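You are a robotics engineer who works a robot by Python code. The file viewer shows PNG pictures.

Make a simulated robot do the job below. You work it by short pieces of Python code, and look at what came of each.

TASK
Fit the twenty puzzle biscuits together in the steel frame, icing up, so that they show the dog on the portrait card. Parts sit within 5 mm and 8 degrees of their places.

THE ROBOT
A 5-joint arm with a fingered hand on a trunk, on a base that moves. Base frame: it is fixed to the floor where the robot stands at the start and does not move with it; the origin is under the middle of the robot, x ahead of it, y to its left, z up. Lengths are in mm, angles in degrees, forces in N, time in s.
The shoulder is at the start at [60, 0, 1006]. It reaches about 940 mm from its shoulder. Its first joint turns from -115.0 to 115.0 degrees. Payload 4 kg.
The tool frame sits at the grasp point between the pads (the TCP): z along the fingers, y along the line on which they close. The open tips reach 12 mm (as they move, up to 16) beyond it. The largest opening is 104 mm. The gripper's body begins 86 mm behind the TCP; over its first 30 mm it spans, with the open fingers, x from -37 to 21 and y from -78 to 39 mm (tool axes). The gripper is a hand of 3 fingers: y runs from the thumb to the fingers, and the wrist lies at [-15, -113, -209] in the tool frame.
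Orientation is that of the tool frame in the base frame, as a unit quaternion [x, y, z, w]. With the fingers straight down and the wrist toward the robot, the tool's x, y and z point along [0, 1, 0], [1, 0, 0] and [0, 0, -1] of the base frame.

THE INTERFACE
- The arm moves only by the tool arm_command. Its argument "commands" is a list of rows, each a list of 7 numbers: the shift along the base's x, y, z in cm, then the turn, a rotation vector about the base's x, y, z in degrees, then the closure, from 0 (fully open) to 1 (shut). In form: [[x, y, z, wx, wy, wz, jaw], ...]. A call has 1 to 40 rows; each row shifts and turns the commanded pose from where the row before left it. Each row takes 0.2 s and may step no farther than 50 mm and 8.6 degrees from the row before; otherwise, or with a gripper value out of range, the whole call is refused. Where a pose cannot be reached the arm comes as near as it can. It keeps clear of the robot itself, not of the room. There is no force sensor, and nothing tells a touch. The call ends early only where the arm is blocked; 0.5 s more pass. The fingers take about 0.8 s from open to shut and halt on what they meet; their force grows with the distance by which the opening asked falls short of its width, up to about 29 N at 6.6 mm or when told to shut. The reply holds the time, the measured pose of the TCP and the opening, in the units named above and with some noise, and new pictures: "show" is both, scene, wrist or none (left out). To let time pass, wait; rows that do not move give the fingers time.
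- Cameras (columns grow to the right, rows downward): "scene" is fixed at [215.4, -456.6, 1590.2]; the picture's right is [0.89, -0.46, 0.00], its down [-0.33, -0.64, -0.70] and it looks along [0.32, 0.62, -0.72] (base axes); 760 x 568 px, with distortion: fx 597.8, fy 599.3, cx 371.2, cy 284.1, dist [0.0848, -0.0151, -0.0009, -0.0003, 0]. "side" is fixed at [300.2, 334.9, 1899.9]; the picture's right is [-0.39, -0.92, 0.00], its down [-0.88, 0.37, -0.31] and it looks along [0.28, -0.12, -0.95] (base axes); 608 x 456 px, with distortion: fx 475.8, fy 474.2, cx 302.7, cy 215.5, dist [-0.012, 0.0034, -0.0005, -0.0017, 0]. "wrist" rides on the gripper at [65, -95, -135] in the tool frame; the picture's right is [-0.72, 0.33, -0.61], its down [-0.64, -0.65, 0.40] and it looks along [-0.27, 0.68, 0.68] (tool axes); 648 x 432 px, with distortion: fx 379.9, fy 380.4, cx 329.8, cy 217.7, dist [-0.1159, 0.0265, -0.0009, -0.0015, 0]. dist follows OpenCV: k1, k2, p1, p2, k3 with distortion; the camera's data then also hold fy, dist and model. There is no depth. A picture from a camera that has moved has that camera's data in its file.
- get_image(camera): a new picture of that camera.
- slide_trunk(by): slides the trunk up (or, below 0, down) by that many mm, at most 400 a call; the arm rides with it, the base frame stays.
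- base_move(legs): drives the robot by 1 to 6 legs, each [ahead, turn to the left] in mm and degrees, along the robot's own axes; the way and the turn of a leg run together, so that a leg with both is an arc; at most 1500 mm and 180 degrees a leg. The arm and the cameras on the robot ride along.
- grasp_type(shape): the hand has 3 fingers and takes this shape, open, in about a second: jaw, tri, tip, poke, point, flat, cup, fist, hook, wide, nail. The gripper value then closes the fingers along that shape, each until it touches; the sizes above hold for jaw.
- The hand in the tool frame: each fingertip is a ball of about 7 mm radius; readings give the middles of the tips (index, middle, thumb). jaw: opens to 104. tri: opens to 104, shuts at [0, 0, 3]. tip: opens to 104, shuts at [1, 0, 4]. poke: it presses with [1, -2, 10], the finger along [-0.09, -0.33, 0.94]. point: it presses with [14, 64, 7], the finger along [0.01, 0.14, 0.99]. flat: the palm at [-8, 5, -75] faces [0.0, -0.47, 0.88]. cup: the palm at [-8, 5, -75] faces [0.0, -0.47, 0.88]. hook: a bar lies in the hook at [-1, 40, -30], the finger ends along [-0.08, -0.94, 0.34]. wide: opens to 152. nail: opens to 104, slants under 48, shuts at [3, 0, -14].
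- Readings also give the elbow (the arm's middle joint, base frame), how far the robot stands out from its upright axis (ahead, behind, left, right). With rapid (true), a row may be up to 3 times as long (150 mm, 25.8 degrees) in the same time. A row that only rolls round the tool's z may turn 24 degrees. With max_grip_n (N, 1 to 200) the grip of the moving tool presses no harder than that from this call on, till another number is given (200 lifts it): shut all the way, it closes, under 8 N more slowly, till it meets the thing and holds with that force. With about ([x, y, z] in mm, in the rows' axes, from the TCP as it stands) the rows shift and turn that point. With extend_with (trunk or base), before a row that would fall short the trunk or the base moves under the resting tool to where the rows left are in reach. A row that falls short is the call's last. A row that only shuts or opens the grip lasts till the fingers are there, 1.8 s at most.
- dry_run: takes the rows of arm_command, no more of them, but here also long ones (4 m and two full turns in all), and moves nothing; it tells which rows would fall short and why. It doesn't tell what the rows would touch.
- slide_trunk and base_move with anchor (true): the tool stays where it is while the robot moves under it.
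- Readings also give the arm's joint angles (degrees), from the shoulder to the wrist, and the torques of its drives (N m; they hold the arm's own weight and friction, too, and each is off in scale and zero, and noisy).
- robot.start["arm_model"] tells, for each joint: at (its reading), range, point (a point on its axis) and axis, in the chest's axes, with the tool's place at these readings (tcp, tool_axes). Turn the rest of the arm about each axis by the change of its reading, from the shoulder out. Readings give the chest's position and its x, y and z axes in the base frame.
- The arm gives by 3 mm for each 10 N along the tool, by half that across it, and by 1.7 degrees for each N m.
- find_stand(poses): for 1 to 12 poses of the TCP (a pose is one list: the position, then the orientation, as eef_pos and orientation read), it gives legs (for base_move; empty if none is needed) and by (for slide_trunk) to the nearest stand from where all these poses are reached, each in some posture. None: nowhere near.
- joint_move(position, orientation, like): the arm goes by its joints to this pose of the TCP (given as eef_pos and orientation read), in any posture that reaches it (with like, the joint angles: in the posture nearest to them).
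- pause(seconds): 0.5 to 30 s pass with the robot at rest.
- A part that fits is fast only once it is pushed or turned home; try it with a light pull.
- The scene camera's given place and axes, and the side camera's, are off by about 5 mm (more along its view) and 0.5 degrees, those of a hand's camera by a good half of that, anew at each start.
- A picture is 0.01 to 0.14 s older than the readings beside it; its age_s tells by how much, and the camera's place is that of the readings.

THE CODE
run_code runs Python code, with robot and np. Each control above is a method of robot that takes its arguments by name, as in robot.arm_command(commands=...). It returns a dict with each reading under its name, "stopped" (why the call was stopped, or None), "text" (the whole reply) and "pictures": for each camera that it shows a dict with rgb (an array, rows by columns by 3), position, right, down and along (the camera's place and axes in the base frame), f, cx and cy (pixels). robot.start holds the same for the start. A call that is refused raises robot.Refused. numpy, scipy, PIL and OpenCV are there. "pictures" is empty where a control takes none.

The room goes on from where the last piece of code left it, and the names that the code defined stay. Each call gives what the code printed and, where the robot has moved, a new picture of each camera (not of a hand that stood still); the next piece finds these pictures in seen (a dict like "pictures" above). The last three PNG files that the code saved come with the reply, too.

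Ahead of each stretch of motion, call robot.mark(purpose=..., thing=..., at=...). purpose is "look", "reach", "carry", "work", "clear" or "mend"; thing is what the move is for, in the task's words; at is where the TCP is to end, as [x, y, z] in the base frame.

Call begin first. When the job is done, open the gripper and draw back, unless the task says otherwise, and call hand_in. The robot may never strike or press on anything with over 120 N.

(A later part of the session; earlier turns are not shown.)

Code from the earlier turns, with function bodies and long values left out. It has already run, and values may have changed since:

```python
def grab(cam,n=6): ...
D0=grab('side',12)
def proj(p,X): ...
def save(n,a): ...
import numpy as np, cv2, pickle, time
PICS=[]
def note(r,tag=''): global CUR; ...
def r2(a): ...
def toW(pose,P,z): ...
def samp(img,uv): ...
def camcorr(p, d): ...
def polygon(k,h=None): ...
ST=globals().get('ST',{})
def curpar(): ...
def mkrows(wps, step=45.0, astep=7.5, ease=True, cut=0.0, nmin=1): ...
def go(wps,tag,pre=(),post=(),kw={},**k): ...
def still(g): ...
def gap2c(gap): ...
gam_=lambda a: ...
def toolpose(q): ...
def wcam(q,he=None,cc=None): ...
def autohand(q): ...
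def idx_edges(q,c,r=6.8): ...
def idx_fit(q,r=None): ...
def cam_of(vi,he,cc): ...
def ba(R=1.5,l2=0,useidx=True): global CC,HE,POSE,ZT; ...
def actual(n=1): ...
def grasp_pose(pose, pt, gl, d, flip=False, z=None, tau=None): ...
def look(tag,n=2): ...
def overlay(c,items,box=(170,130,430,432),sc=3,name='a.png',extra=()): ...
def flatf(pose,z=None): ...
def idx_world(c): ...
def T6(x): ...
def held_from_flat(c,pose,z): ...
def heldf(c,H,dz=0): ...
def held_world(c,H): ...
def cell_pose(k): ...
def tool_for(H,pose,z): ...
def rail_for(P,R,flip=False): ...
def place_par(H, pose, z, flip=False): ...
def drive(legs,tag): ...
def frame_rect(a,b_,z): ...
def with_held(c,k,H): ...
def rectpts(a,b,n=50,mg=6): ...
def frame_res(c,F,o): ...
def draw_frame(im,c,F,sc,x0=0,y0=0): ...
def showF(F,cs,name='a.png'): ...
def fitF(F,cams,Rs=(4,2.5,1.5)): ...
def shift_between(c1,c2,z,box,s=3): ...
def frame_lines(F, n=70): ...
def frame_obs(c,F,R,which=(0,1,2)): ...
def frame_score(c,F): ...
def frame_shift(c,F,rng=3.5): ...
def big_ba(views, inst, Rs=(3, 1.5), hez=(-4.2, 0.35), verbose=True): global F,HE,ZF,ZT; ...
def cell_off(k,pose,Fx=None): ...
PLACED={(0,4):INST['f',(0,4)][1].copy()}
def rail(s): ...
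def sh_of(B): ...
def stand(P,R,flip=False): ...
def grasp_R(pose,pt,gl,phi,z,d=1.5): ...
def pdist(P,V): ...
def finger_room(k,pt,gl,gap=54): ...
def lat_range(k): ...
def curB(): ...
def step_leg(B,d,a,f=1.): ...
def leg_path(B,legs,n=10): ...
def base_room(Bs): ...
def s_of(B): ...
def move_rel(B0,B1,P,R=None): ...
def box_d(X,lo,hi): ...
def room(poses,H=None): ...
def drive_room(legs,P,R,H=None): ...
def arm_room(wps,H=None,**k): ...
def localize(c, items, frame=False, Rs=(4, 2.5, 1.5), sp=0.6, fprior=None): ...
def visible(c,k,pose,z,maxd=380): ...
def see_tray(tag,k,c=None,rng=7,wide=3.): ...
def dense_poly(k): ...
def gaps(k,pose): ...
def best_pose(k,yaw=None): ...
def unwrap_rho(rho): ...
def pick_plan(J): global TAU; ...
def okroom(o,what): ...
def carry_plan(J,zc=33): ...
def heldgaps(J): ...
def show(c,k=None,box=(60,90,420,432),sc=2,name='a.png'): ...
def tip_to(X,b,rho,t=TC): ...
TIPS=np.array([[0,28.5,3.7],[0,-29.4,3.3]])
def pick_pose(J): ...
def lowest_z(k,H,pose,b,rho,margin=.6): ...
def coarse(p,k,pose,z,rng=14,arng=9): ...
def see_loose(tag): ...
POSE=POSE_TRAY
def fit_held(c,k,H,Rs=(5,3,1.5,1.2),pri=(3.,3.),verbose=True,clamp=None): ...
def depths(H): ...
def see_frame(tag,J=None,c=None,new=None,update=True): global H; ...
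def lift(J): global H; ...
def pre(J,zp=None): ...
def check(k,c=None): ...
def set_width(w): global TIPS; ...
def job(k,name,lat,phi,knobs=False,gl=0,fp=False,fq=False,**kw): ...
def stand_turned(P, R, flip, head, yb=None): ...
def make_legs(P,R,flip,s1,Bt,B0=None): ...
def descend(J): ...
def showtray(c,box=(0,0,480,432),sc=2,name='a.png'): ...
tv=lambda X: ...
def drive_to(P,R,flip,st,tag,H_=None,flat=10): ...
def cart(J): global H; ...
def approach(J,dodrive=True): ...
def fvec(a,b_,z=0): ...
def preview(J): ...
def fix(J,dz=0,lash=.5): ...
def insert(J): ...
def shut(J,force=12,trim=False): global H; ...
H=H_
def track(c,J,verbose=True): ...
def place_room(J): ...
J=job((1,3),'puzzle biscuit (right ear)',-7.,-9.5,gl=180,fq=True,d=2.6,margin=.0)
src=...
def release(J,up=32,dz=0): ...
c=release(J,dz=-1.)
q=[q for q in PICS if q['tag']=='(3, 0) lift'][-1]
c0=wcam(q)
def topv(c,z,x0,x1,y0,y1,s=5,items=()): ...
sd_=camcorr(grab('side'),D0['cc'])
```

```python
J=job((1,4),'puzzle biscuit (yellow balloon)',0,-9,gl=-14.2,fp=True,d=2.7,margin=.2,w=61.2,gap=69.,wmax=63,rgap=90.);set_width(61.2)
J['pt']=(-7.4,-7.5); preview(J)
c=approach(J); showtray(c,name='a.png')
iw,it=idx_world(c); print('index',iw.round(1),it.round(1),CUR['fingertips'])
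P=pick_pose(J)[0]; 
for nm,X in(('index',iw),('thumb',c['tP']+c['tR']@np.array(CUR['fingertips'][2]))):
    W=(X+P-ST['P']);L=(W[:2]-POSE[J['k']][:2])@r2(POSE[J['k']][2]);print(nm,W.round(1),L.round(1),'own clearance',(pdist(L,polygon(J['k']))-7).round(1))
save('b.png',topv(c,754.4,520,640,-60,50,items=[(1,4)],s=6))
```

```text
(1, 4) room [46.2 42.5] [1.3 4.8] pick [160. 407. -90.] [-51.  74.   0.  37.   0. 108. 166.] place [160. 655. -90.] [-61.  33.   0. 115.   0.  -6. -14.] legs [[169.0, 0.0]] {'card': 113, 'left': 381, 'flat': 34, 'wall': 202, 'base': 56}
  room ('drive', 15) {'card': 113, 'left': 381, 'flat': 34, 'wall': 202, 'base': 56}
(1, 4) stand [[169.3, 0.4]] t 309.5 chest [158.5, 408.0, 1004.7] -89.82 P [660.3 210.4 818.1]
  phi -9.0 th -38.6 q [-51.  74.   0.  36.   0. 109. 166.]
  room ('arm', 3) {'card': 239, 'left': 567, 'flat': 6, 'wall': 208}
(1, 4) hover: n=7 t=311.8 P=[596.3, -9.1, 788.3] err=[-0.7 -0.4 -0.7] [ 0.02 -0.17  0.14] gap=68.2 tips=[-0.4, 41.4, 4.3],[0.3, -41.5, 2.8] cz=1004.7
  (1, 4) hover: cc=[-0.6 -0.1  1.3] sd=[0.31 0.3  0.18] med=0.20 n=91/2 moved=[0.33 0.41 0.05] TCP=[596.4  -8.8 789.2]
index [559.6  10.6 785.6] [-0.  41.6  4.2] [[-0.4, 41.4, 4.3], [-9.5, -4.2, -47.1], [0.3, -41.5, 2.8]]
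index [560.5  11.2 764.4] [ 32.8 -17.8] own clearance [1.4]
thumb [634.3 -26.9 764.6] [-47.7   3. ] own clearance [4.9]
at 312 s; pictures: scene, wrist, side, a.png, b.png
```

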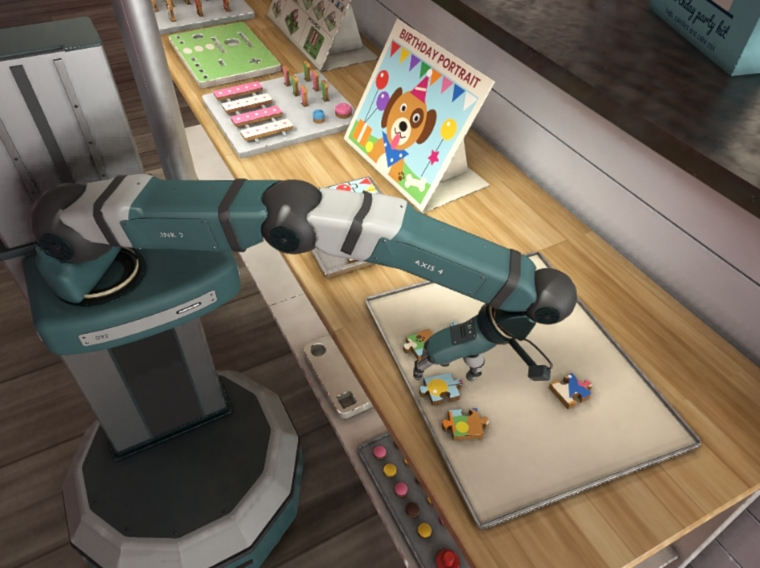

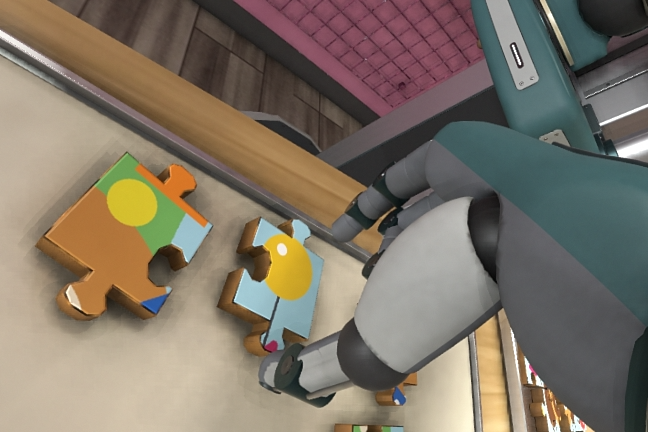

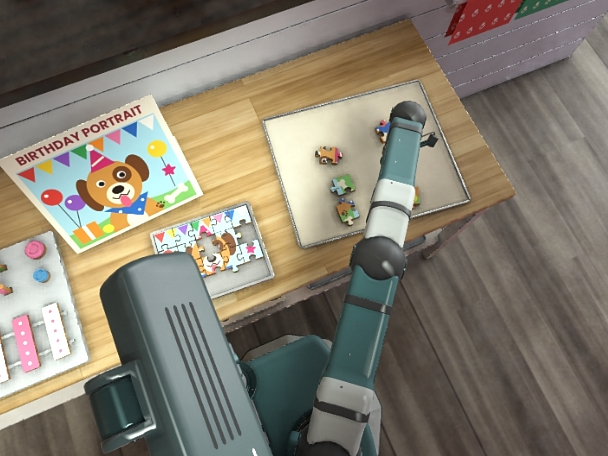

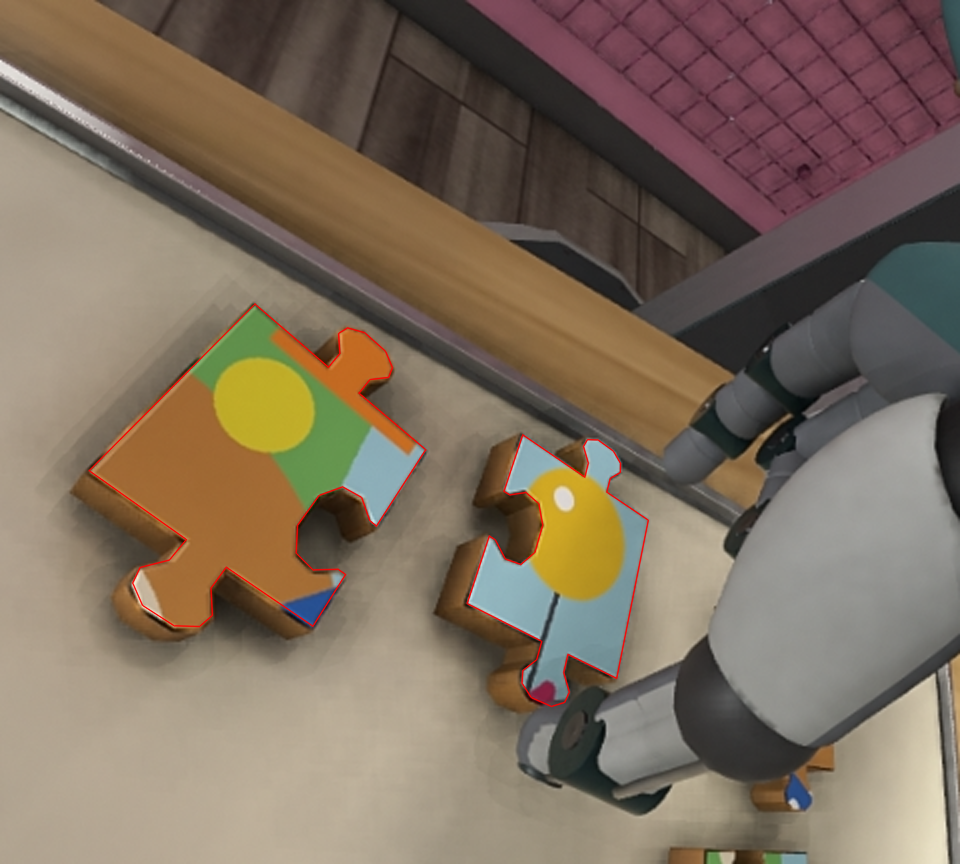

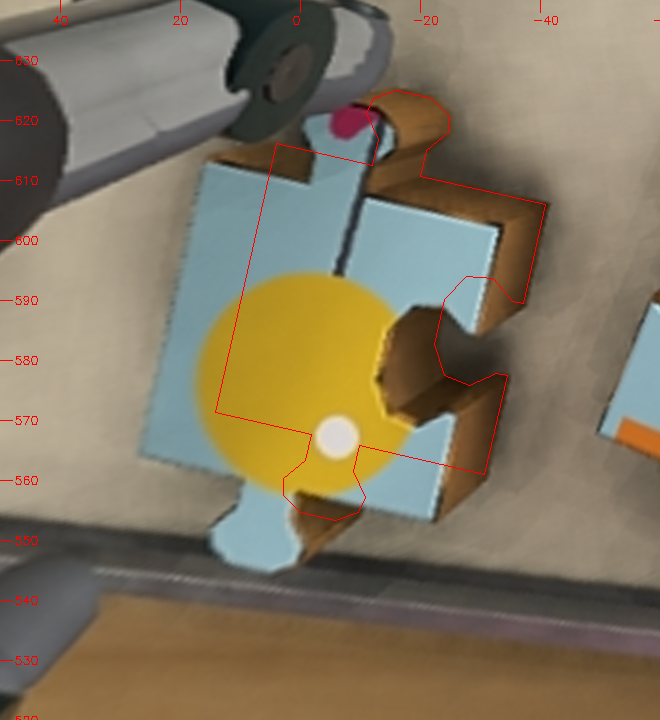

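```python
J['pt']=(-7.3,-7.9)
c=descend(J); left=pick_pose(J)[0]-ST['P']
c=shut(J,trim=abs(left[2])>.7); overlay(c,[(J['k'],heldf(c,H))],box=(160,180,440,432),sc=3,name='b.png')
print([ (H[0].T@(np.array(t)-H[1])).round(1) for t in TIPS])
wps,kw,legs,Pt=carry_plan(J); rows,_,_,X=mkrows(wps,**kw); print(len(rows)); print(X.round(0)[::3]); print(robot.dry_run(commands=rows[:40])['text'])
```

```text
(1, 4) down: n=4 t=312.8 P=[595.6, -7.3, 767.4] err=[-1.7  0.6 -0.6] [ 0.08 -0.03  0.11] gap=68.2 tips=[-0.4, 41.4, 4.3],[0.3, -41.5, 2.8] cz=1004.7
  (1, 4) down: cc=[ 0.1 -0.5  0.8] sd=[0.31 0.3  0.15] med=0.20 n=76/2 moved=[-0.14  0.13 -0.02] TCP=[597.5  -8.5 768.4]
  left [-0.35  0.67 -0.41] dtq [ 0.   -0.15  0.19  0.33 -0.04 -0.18 -0.01]
(1, 4) shut: n=2 t=314.3 P=[595.6, -7.4, 767.4] err=[-1.9  1.1 -1. ] [ 0.05 -0.18  0.09] gap=55.8 tips=[0.3, 34.6, 3.5],[-0.1, -35.8, 2.6] cz=1004.7
  (1, 4) shut: cc=[-0.1 -0.5  0.6] sd=[0.31 0.3  0.16] med=0.19 n=71/2 moved=[ 0.36 -0.38 -1.67] TCP=[597.5  -8.6 768.2]
  held shift [-0.01  0.05  0.07 -0.29 -0.17  0.09 -0.06] med 0.12 139 depths [2.79, 2.79]
  pinch middle in tool [-0.6  0.1  0.8]
[array([ 26.3, -15.2,  -2.8]), array([-44.2,   0.5,  -2.8])]
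  carry f 1 legs [[-226.9, -0.3]] to [158.3 635.1 -90.1] {'card': 288, 'left': 548, 'flat': 5, 'wall': 286} {'card': 127, 'left': 327, 'flat': 20, 'wall': 319, 'base': 56}
27
[[598.  -9. 790. -39. 165.   1.]
 [602.   1. 826. -29. 143.   1.]
 [609.  17. 838. -19. 120.   1.]
 [616.  33. 850. -10.  99.   1.]
 [623.  48. 861.  -1.  77.   1.]
 [630.  64. 853.   8.  56.   1.]
 [637.  80. 844.  17.  36.   1.]
 [644.  95. 834.  26.  16.   1.]
 [650. 107. 819.  35.  -5.   1.]]
every row is in reach
fingertips at the last pose, as now bent (base frame): [[683.0, 98.0, 801.0], [644.0, 108.0, 859.0], [614.0, 117.0, 801.0]]
at 314 s; pictures: scene, wrist, side, b.png
```

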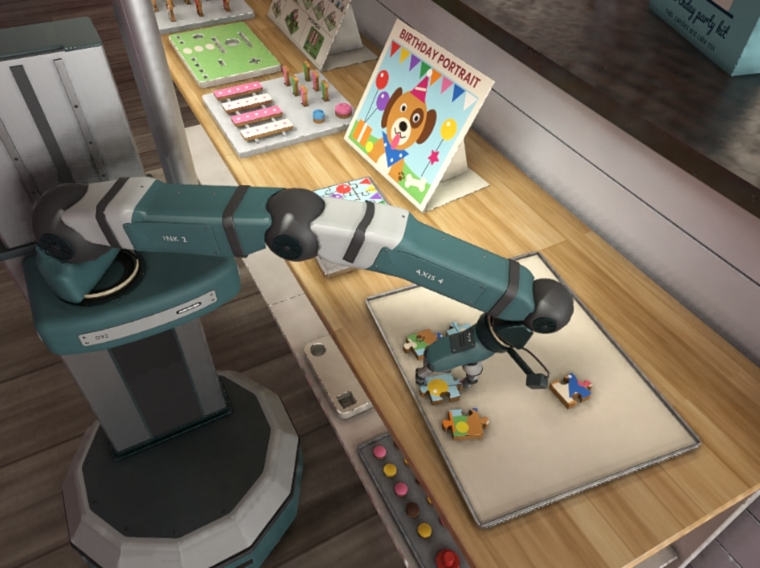

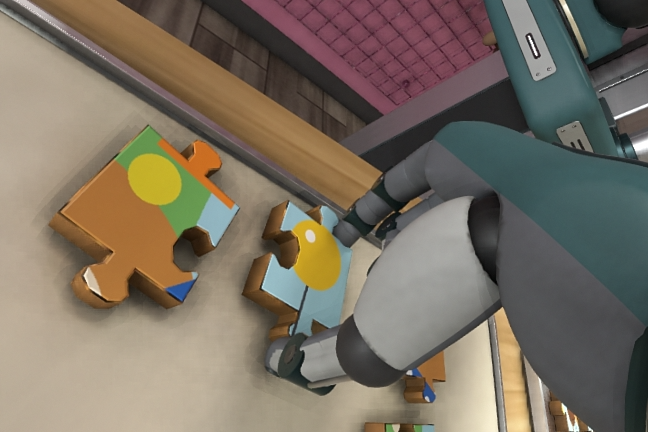

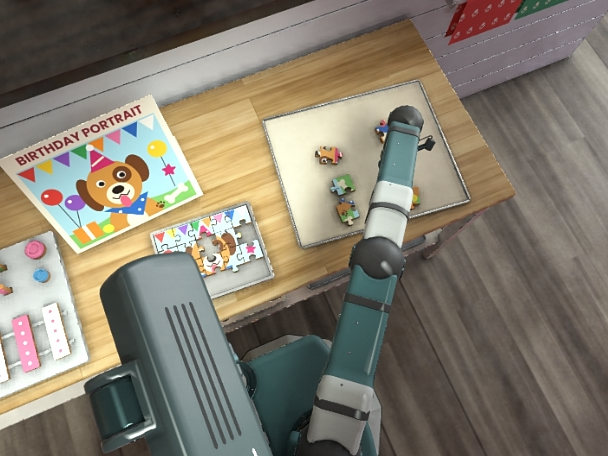

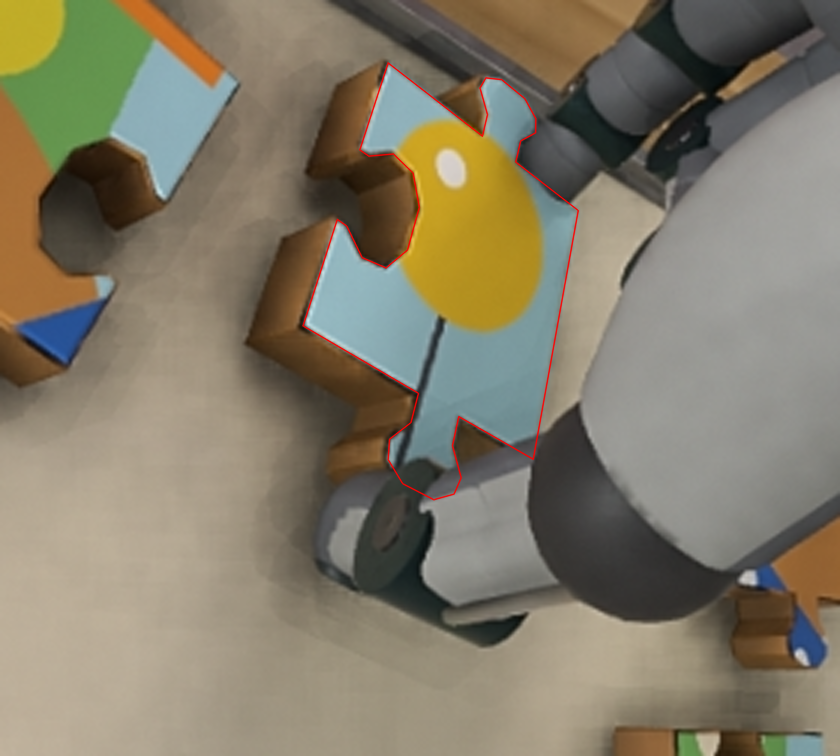

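```python
J['lead']=(0.1,.3)
c=lift(J); c=cart(J); c=pre(J,zp=16.5); heldgaps(J); show(c,J['k'],box=(100,100,460,432),sc=3)
print(gaps(J['k'],best_pose(J['k'])))
```

```text
carry f 1 legs [[-226.9, -0.3]] to [158.3 635.1 -90.1] {'card': 288, 'left': 548, 'flat': 5, 'wall': 286} {'card': 127, 'left': 327, 'flat': 20, 'wall': 319, 'base': 56}
(1, 4) lift: n=27 t=320.1 P=[649.4, 106.9, 804.9] err=[-0.5  0.1 -0.2] [0.03 0.17 0.11] gap=55.6 tips=[0.3, 34.6, 3.5],[-0.1, -35.8, 2.6] cz=1004.7
  held shift [-0.17  0.29 -0.05 -1.23  0.72  0.33 -0.04] med 0.09 132 depths [2.75, 3.29]
  room ('drive', 10) {'card': 134, 'left': 343, 'flat': 19, 'wall': 320, 'base': 56}
(1, 4) over [[-209.7, -0.3]] t 322.2 chest [157.6, 616.5, 1005.5] -90.29 P [647.  312.1 804.6]
  held shift [ 0.02  0.63 -0.08 -1.04  0.61 -0.53 -0.02] med 0.1 138 depths [2.72, 3.19]
  aim [-1.03  0.26 -0.23] zp 16.5 yaw/tilt left [-0.01  0.06 -0.14] q [-65.  31.   0. 118.   0.  -7. -13.]
  room ('arm', -3) {'card': 124, 'left': 326, 'flat': 3, 'wall': 322}
(1, 4) pre: n=4 t=323.4 P=[646.7, 331.3, 788.2] err=[-0.4  0.5 -0.3] [ 0.02 -0.17 -0.06] gap=54.9 tips=[0.3, 34.6, 3.5],[0.6, -35.9, 3.3] cz=1005.5
  held shift [ 0.05  0.64 -0.14 -1.07  0.5  -0.6  -0.05] med 0.1 137 depths [2.72, 3.04]
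  (1, 4) pre: cc=[-0.6  0.3 -0. ] sd=[0.12 0.11 0.1 ] med=0.12 nf=124 np=6  held off=[-2.11  0.9  -0.33] z=16.5 tilt=[-0.2 -0.1]
  gaps {(0, 4): 1.6, (2, 4): 0.2, (1, 3): 0.5, 'right': 2.2}
{(0, 4): np.float64(1.2904547248884475), (2, 4): np.float64(1.4761103267961069), (1, 3): np.float64(1.5188082363018627), 'right': np.float64(1.6182602963010595)}
at 323 s; pictures: scene, wrist, side, a.png
```

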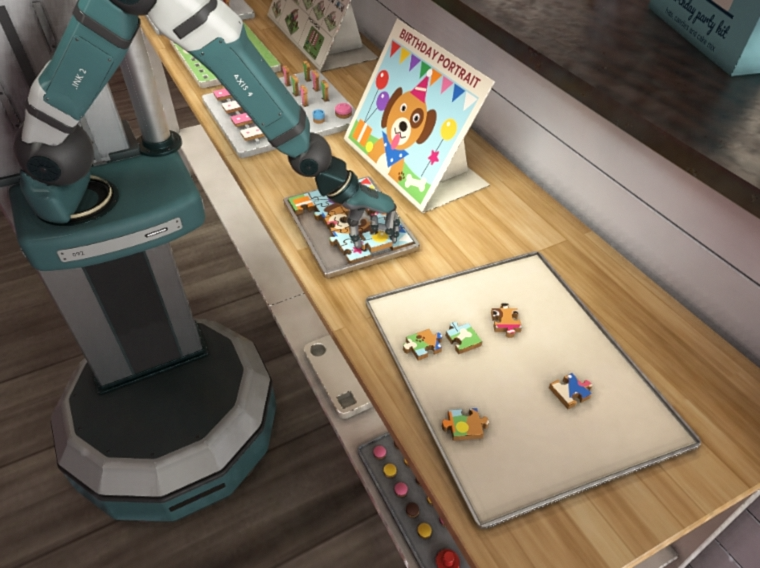

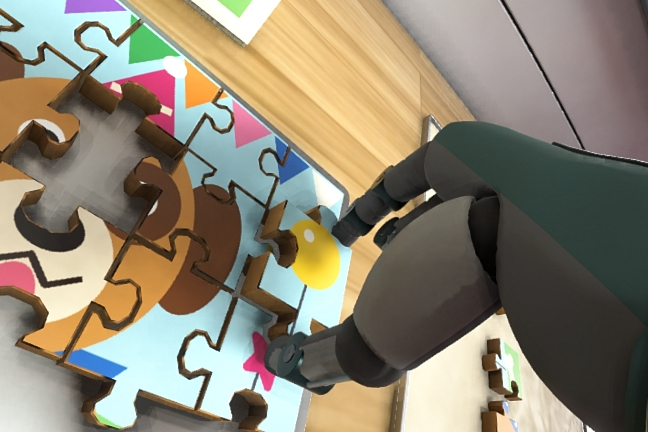

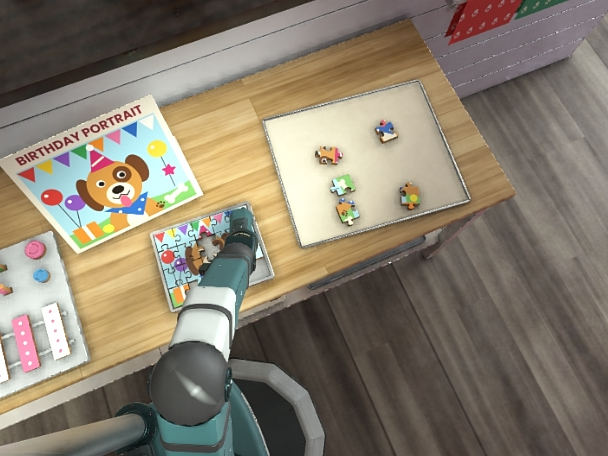

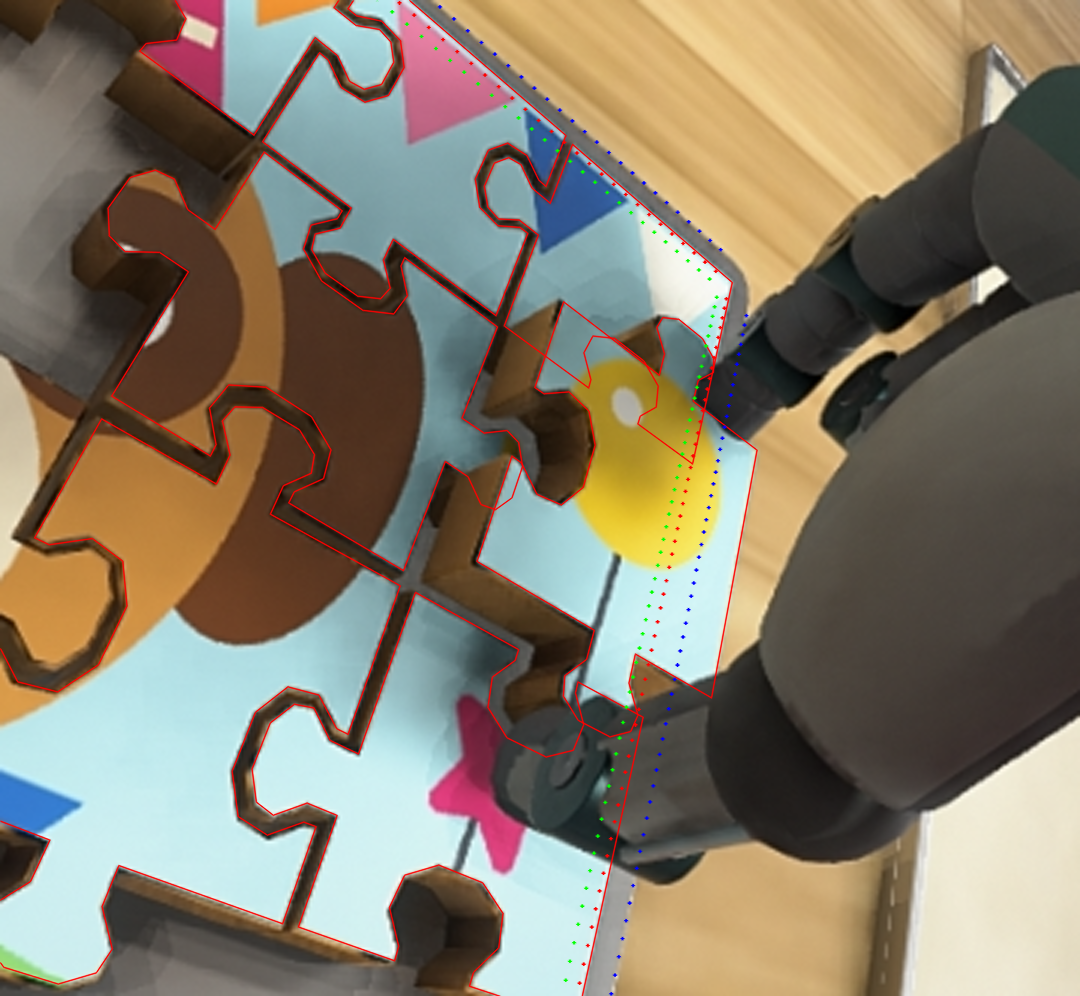

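```python
J['margin']=.1;J['lead']=(0,.25)
Cw,e,g=insert(J); show(J['c'],J['k'],box=(200,160,420,432),sc=4)
```

```text
insert by [ 1.04 -0.5  -3.23] to top 13.3
(1, 4) in: n=1 t=324.0 P=[648.3, 330.0, 784.9] err=[ 1.2 -1.  -0.4] [ 0.02 -0.17 -0.09] gap=54.9 tips=[0.3, 34.6, 3.5],[0.6, -35.9, 3.3] cz=1005.5
  held shift [ 0.04  0.65 -0.1  -1.16  0.55 -0.61 -0.04] med 0.1 137 depths [2.76, 3.12]
  (1, 4) in: cc=[-0.7  0.8  0.2] sd=[0.12 0.11 0.1 ] med=0.10 nf=124 np=6  held off=[-0.73  0.42 -0.4 ] z=13.4 tilt=[-0.1 -0.2]
  dtq [ 0.2   0.01 -0.13  0.28 -0.01 -0.1  -0.02]
  gaps {(0, 4): 1.1, (2, 4): 1.2, (1, 3): 1.6, 'right': 1.7}
at 324 s; pictures: scene, wrist, side, a.png
```

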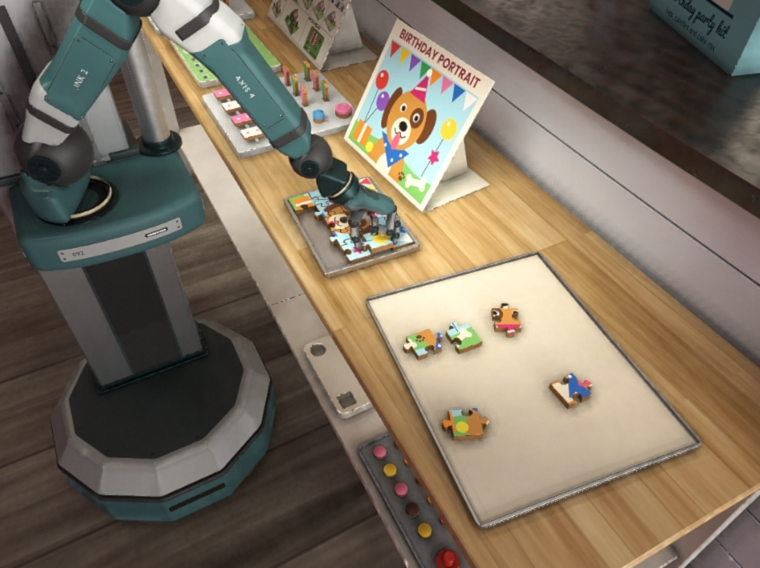

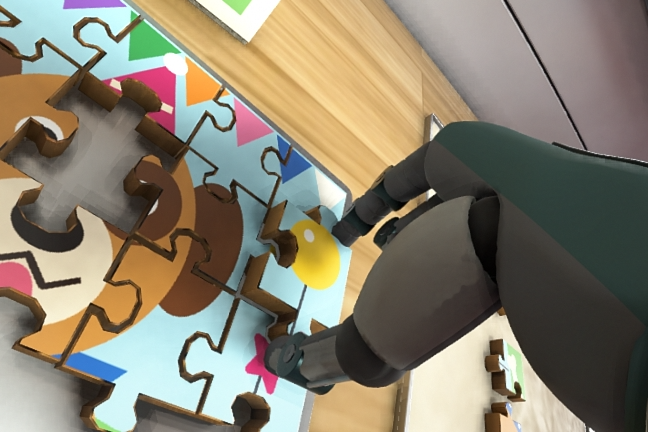

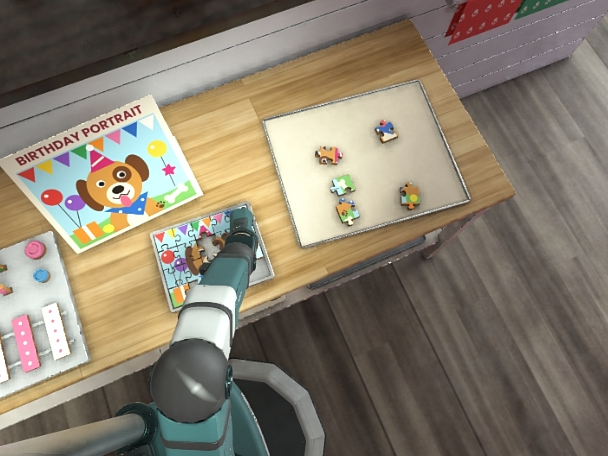

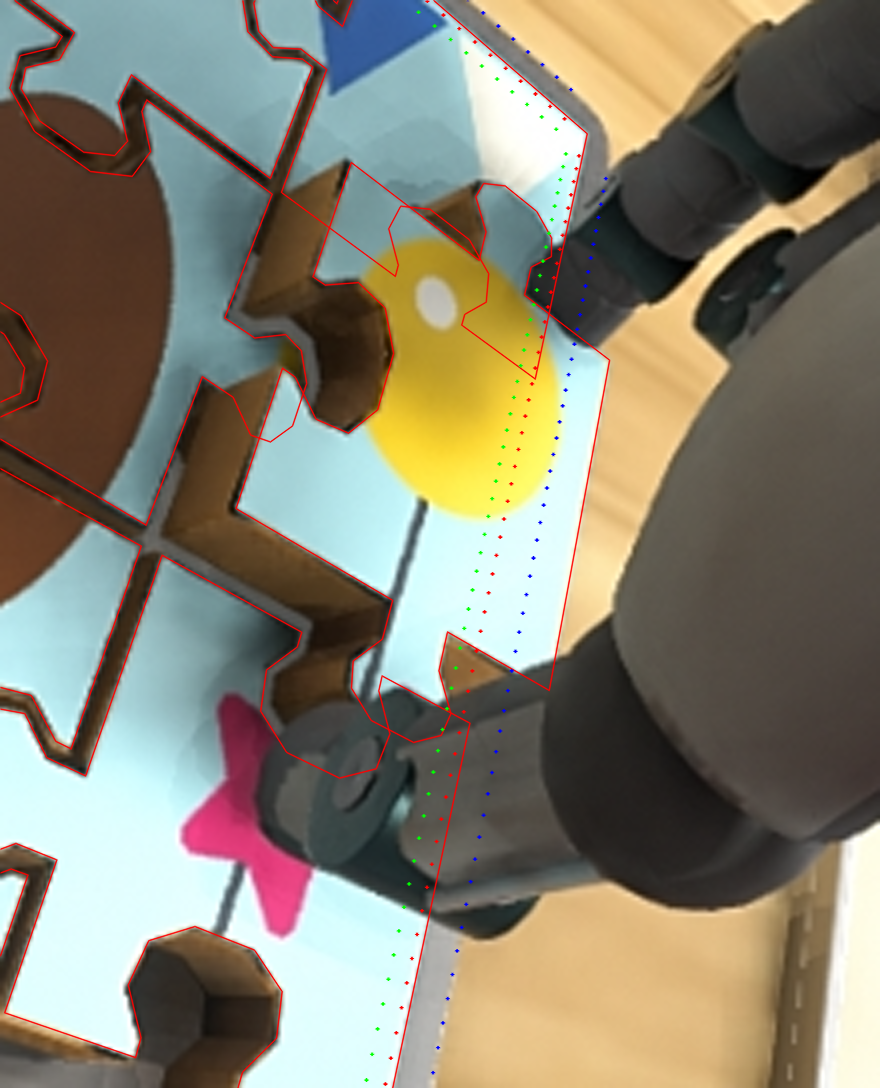

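```python
J['rgap']=92.
c=release(J,dz=-.8); show(c,None,box=(0,20,420,432),sc=3)
print({k:cell_off(k,PLACED[k]).round(1).tolist() for k in sorted(PLACED)})
```

```text
(1, 4) touch: n=1 t=324.4 P=[648.2, 330.0, 785.3] err=[ 0.8 -1.   0.7] [ 0.03 -0.17 -0.1 ] gap=54.9 tips=[0.3, 34.6, 3.5],[0.6, -35.9, 3.3] cz=1005.5
(1, 4) up: n=4 t=326.4 P=[646.3, 330.5, 816.9] err=[-1.1 -0.5 -0.5] [ 0.03 -0.17 -0.1 ] gap=93.5 tips=[-0.6, 49.0, 4.9],[-0.4, -53.9, 3.0] cz=1005.5
  (1, 4) seated: cc=[ 0.1 -0.1 -0.6] sd=[0.11 0.1  0.11] med=0.12 nf=188 np=8 moved {(0, 1): [0.0, 0.6, -0.0]}
  SEATED (1, 4) off [-0.64 -0.15  0.08] dz 0.1 tilt [0.1 0.1] med 0.09 gaps {(0, 4): 1.0, (2, 4): 1.7, (1, 3): 1.6, 'right': 1.3}
{(0, 0): [0.7, -0.1, -0.2], (0, 1): [-0.1, 0.8, 0.0], (0, 2): [-0.2, 0.5, 0.1], (0, 3): [-0.5, 0.5, -0.6], (0, 4): [-1.5, 0.5, -0.3], (1, 0): [-0.3, 0.1, 0.4], (1, 1): [-0.2, 0.4, 1.1], (1, 3): [-0.1, 0.3, -1.1], (1, 4): [-0.6, -0.2, 0.1], (2, 0): [-0.5, -0.2, -0.6], (2, 1): [-0.9, -0.5, 1.0], (2, 2): [0.0, -0.1, 0.4], (2, 3): [-1.0, 0.3, 0.2], (2, 4): [-0.8, -0.0, -0.2], (3, 0): [-0.5, -1.3, 1.5]}
at 326 s; pictures: scene, wrist, side, a.png
```

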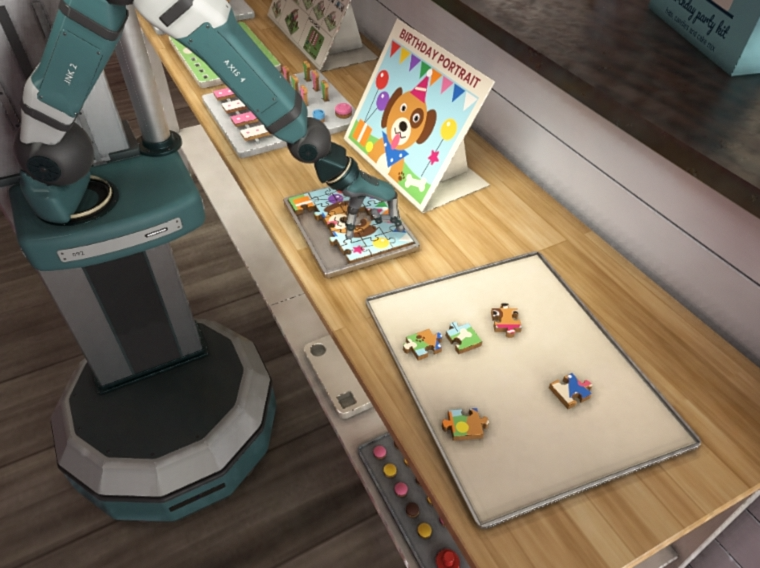

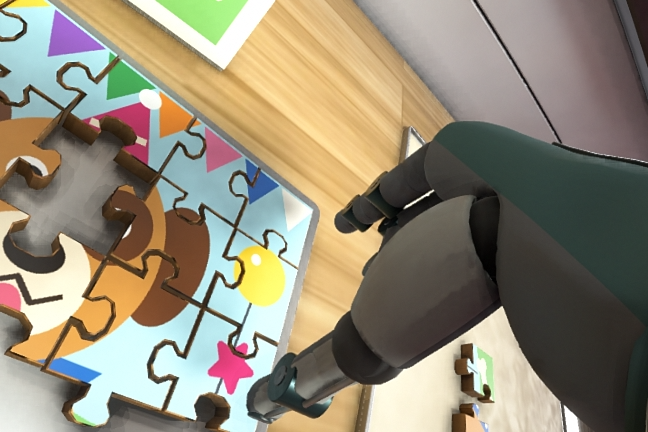

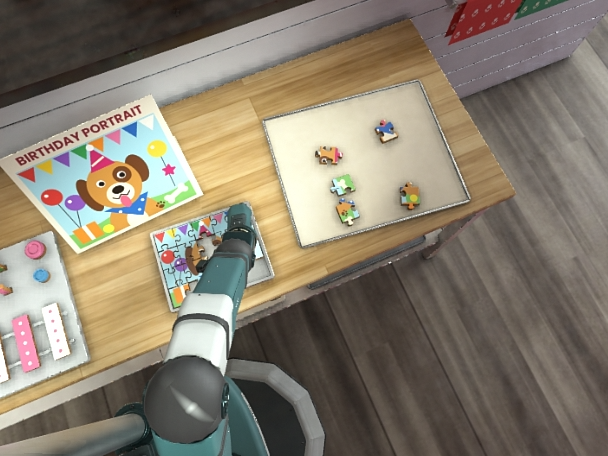

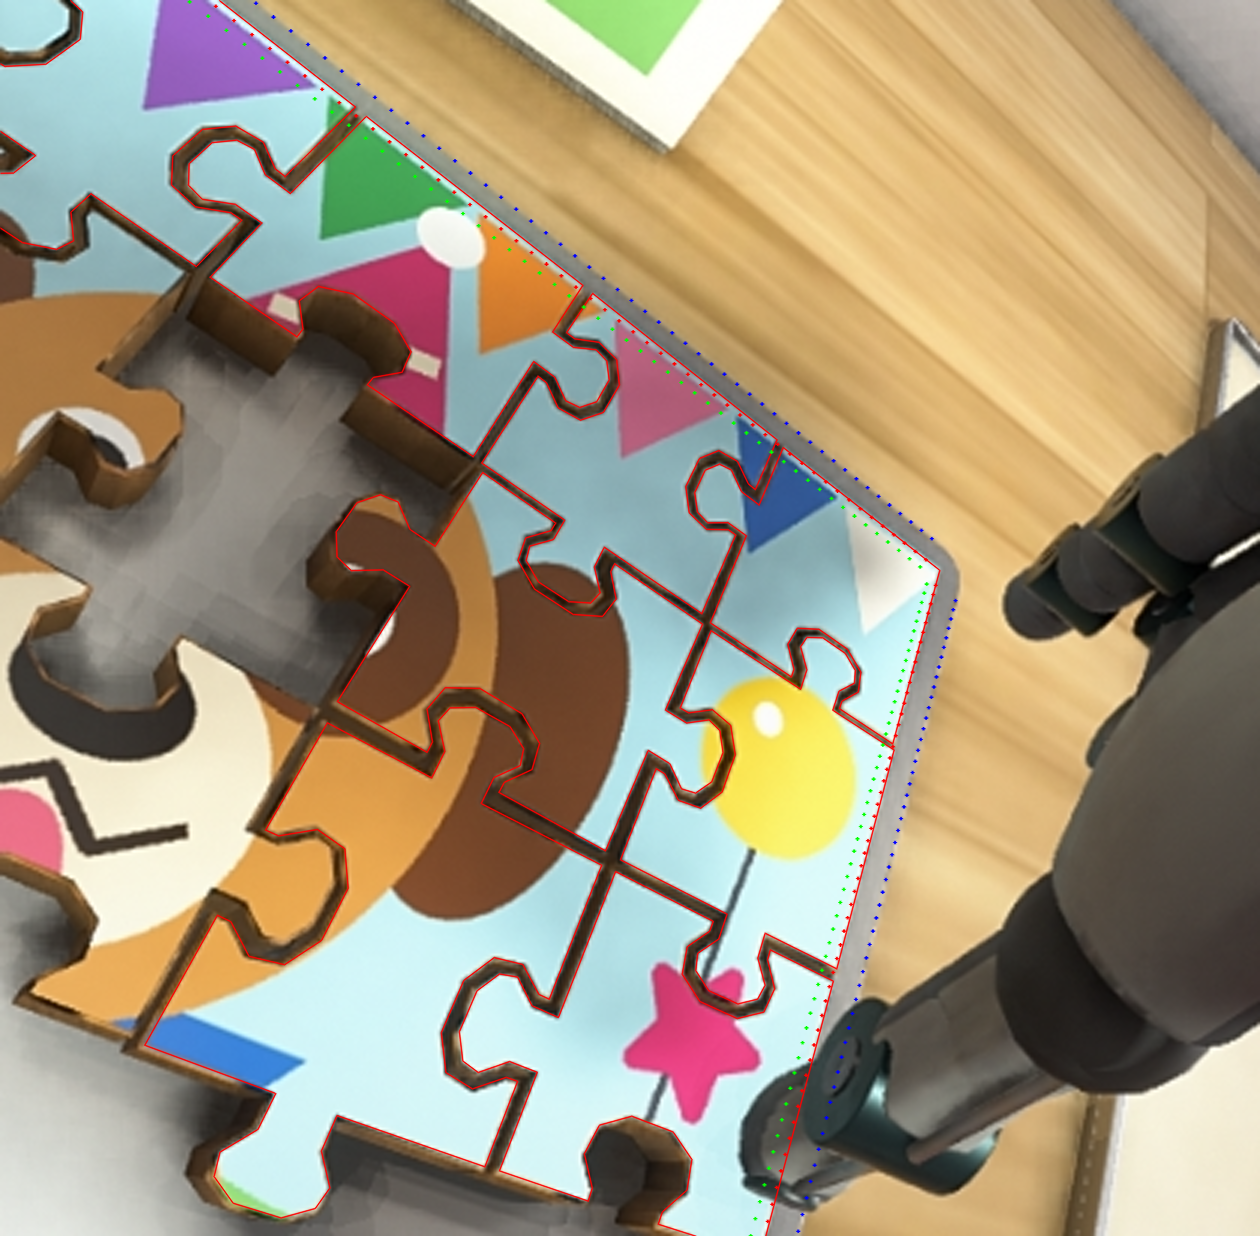

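```python
J=job((1,2),'puzzle biscuit (forehead)',2.1,-15,knobs=True,gl=180,fq=True,d=2.7,margin=.1,rgap=94.)
preview(J)
c=approach(J); showtray(c,name='a.png')
```

```text
(1, 2) room [87.2 47.5] [4.5 4.5] pick [ 178. -445.  -52.] [-97.  68.   0.  49.   0.  23. -24.] place [160. 697. -90.] [-68.  67.   0.  48.   0. 105. 156.] legs [[965.0, -1.0], [103.0, 38.0]] {'card': 146, 'left': 332, 'flat': 34, 'wall': 234, 'base': 54}
  room ('drive', 15) {'card': 146, 'left': 332, 'flat': 34, 'wall': 234, 'base': 54}
(1, 2) stand [[965.0, -0.7], [103.1, 38.5]] t 333.4 chest [178.4, -443.6, 1005.9] -52.73 P [ 739.9 -371.9  817.8]
  phi -15.1 th 44.6 q [-97.  68.   0.  49.   0.  23. -24.]
  room ('arm', 3) {'card': 287, 'left': 661, 'flat': 6, 'wall': 224}
(1, 2) hover: n=12 t=336.3 P=[774.4, 58.6, 786.9] err=[ 0.5 -0.4 -2. ] [-0.02  0.03 -0.07] gap=82.1 tips=[-0.5, 47.3, 4.2],[-0.2, -48.5, 3.3] cz=1005.9
  (1, 2) hover: cc=[-0.8 -0.3  0.7] sd=[0.3  0.31 0.14] med=0.16 n=96/2 moved=[0.73 0.09 0.19] TCP=[773.3  58.4 787.8]
at 336 s; pictures: scene, wrist, side, a.png
```

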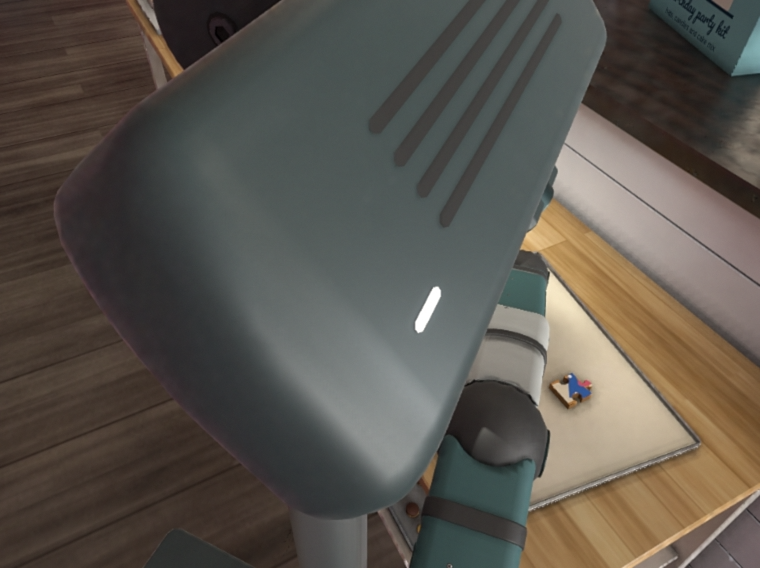

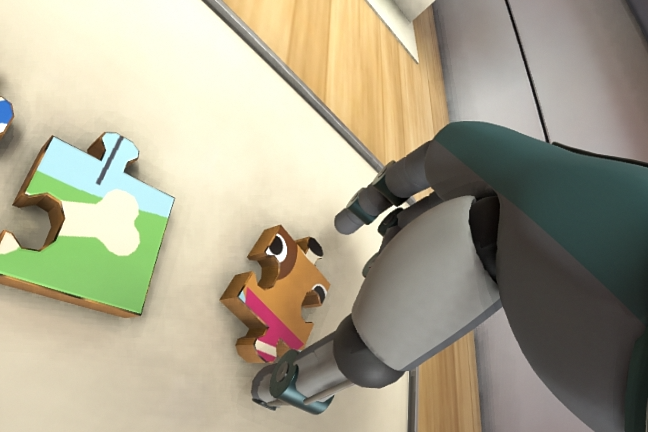

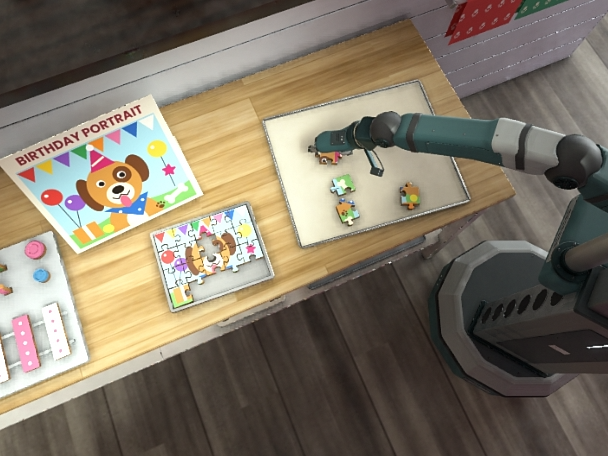

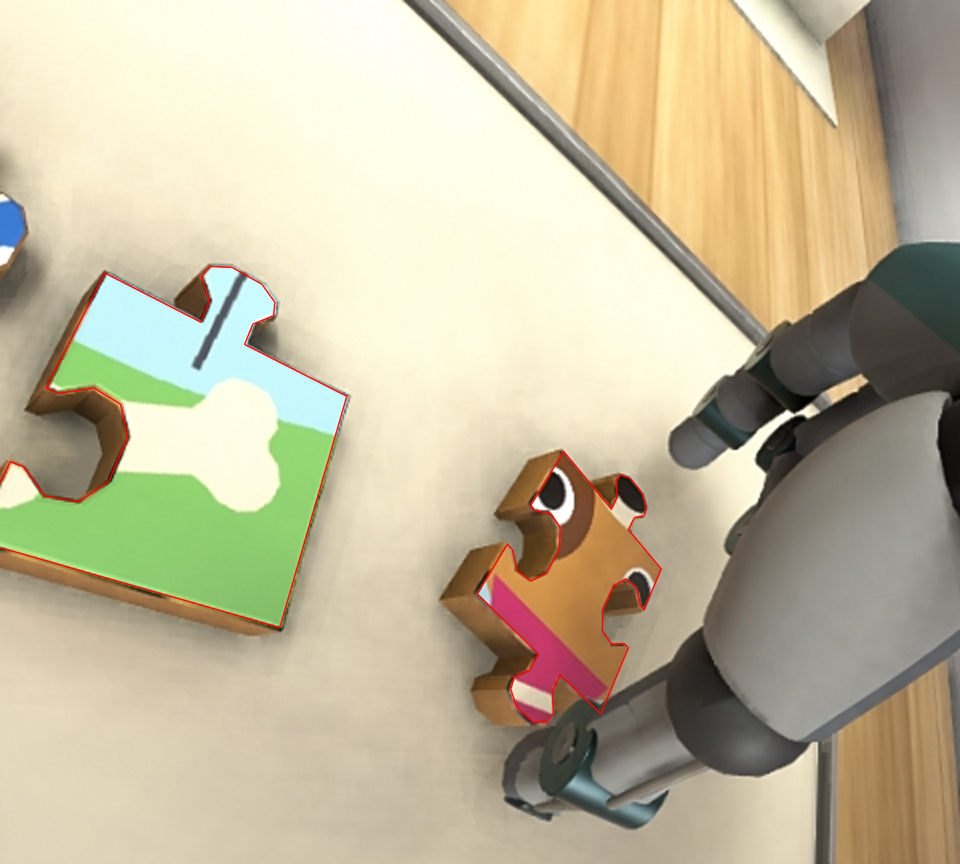

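```python
c=descend(J); left=pick_pose(J)[0]-ST['P']
c=shut(J,trim=abs(left[2])>.7); overlay(c,[(J['k'],heldf(c,H))],box=(160,180,440,432),sc=3,name='b.png')
print([ (H[0].T@(np.array(t)-H[1])).round(1) for t in TIPS])
wps,kw,legs,Pt=carry_plan(J); rows,_,_,X=mkrows(wps,**kw); print(len(rows)); print(X.round(0)[::3]); print(robot.dry_run(commands=rows[:40])['text'])
```

```text
(1, 2) down: n=4 t=337.6 P=[774.8, 59.6, 767.6] err=[ 0.2  0.5 -0.3] [ 0.09  0.19 -0.37] gap=82.1 tips=[-0.5, 47.3, 4.2],[-0.2, -48.5, 3.3] cz=1005.9
  (1, 2) down: cc=[-0.9  0.2  0.4] sd=[0.3  0.31 0.12] med=0.13 n=73/2 moved=[ 0.2  -0.23 -0.03] TCP=[774.9  58.9 768.3]
  left [-0.17 -0.06 -0.4 ] dtq [ 0.14 -0.17  0.42 -0.24 -0.06  0.02 -0.05]
(1, 2) shut: n=2 t=339.1 P=[774.9, 59.4, 767.7] err=[-0.   0.5 -0.6] [ 0.09  0.19 -0.37] gap=66.3 tips=[-0.8, 40.3, 4.0],[-0.1, -42.5, 3.2] cz=1005.9
  (1, 2) shut: cc=[-0.9 -0.1  0.1] sd=[0.3  0.31 0.13] med=0.12 n=68/2 moved=[-0.07  0.34 -0.48] TCP=[775.   58.4 768.2]
  held shift [ 0.03 -0.03  0.03  0.06  0.22  0.05 -0.03] med 0.14 130 depths [2.46, 2.9]
  pinch middle in tool [-0.   0.6  0.8]
[array([-39.3,   2.7,  -2.5]), array([43.7,  2.8, -2.9])]
  carry f 1 legs [[-100.9, -38.3], [-1045.2, 0.8]] to [159.6 695.9 -90.3] {'card': 288, 'left': 662, 'flat': 5, 'wall': 125} {'card': 97, 'left': 308, 'flat': 20, 'wall': 123, 'base': 53}
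29
[[ 775.   58.  790.   40.  -23.    1.]
 [ 772.   29.  825.   31.   -3.    1.]
 [ 767.  -20.  835.   22.   17.    1.]
 [ 763.  -68.  846.   14.   36.    1.]
 [ 758. -116.  856.    5.   55.    1.]
 [ 753. -165.  858.   -4.   75.    1.]
 [ 748. -216.  850.  -12.   94.    1.]
 [ 743. -267.  841.  -21.  113.    1.]
 [ 738. -318.  832.  -30.  132.    1.]
 [ 735. -344.  809.  -39.  154.    1.]]
every row is in reach
fingertips at the last pose, as now bent (base frame): [[701.0, -364.0, 802.0], [741.0, -344.0, 860.0], [769.0, -318.0, 802.0]]
at 339 s; pictures: scene, wrist, side, b.png
```

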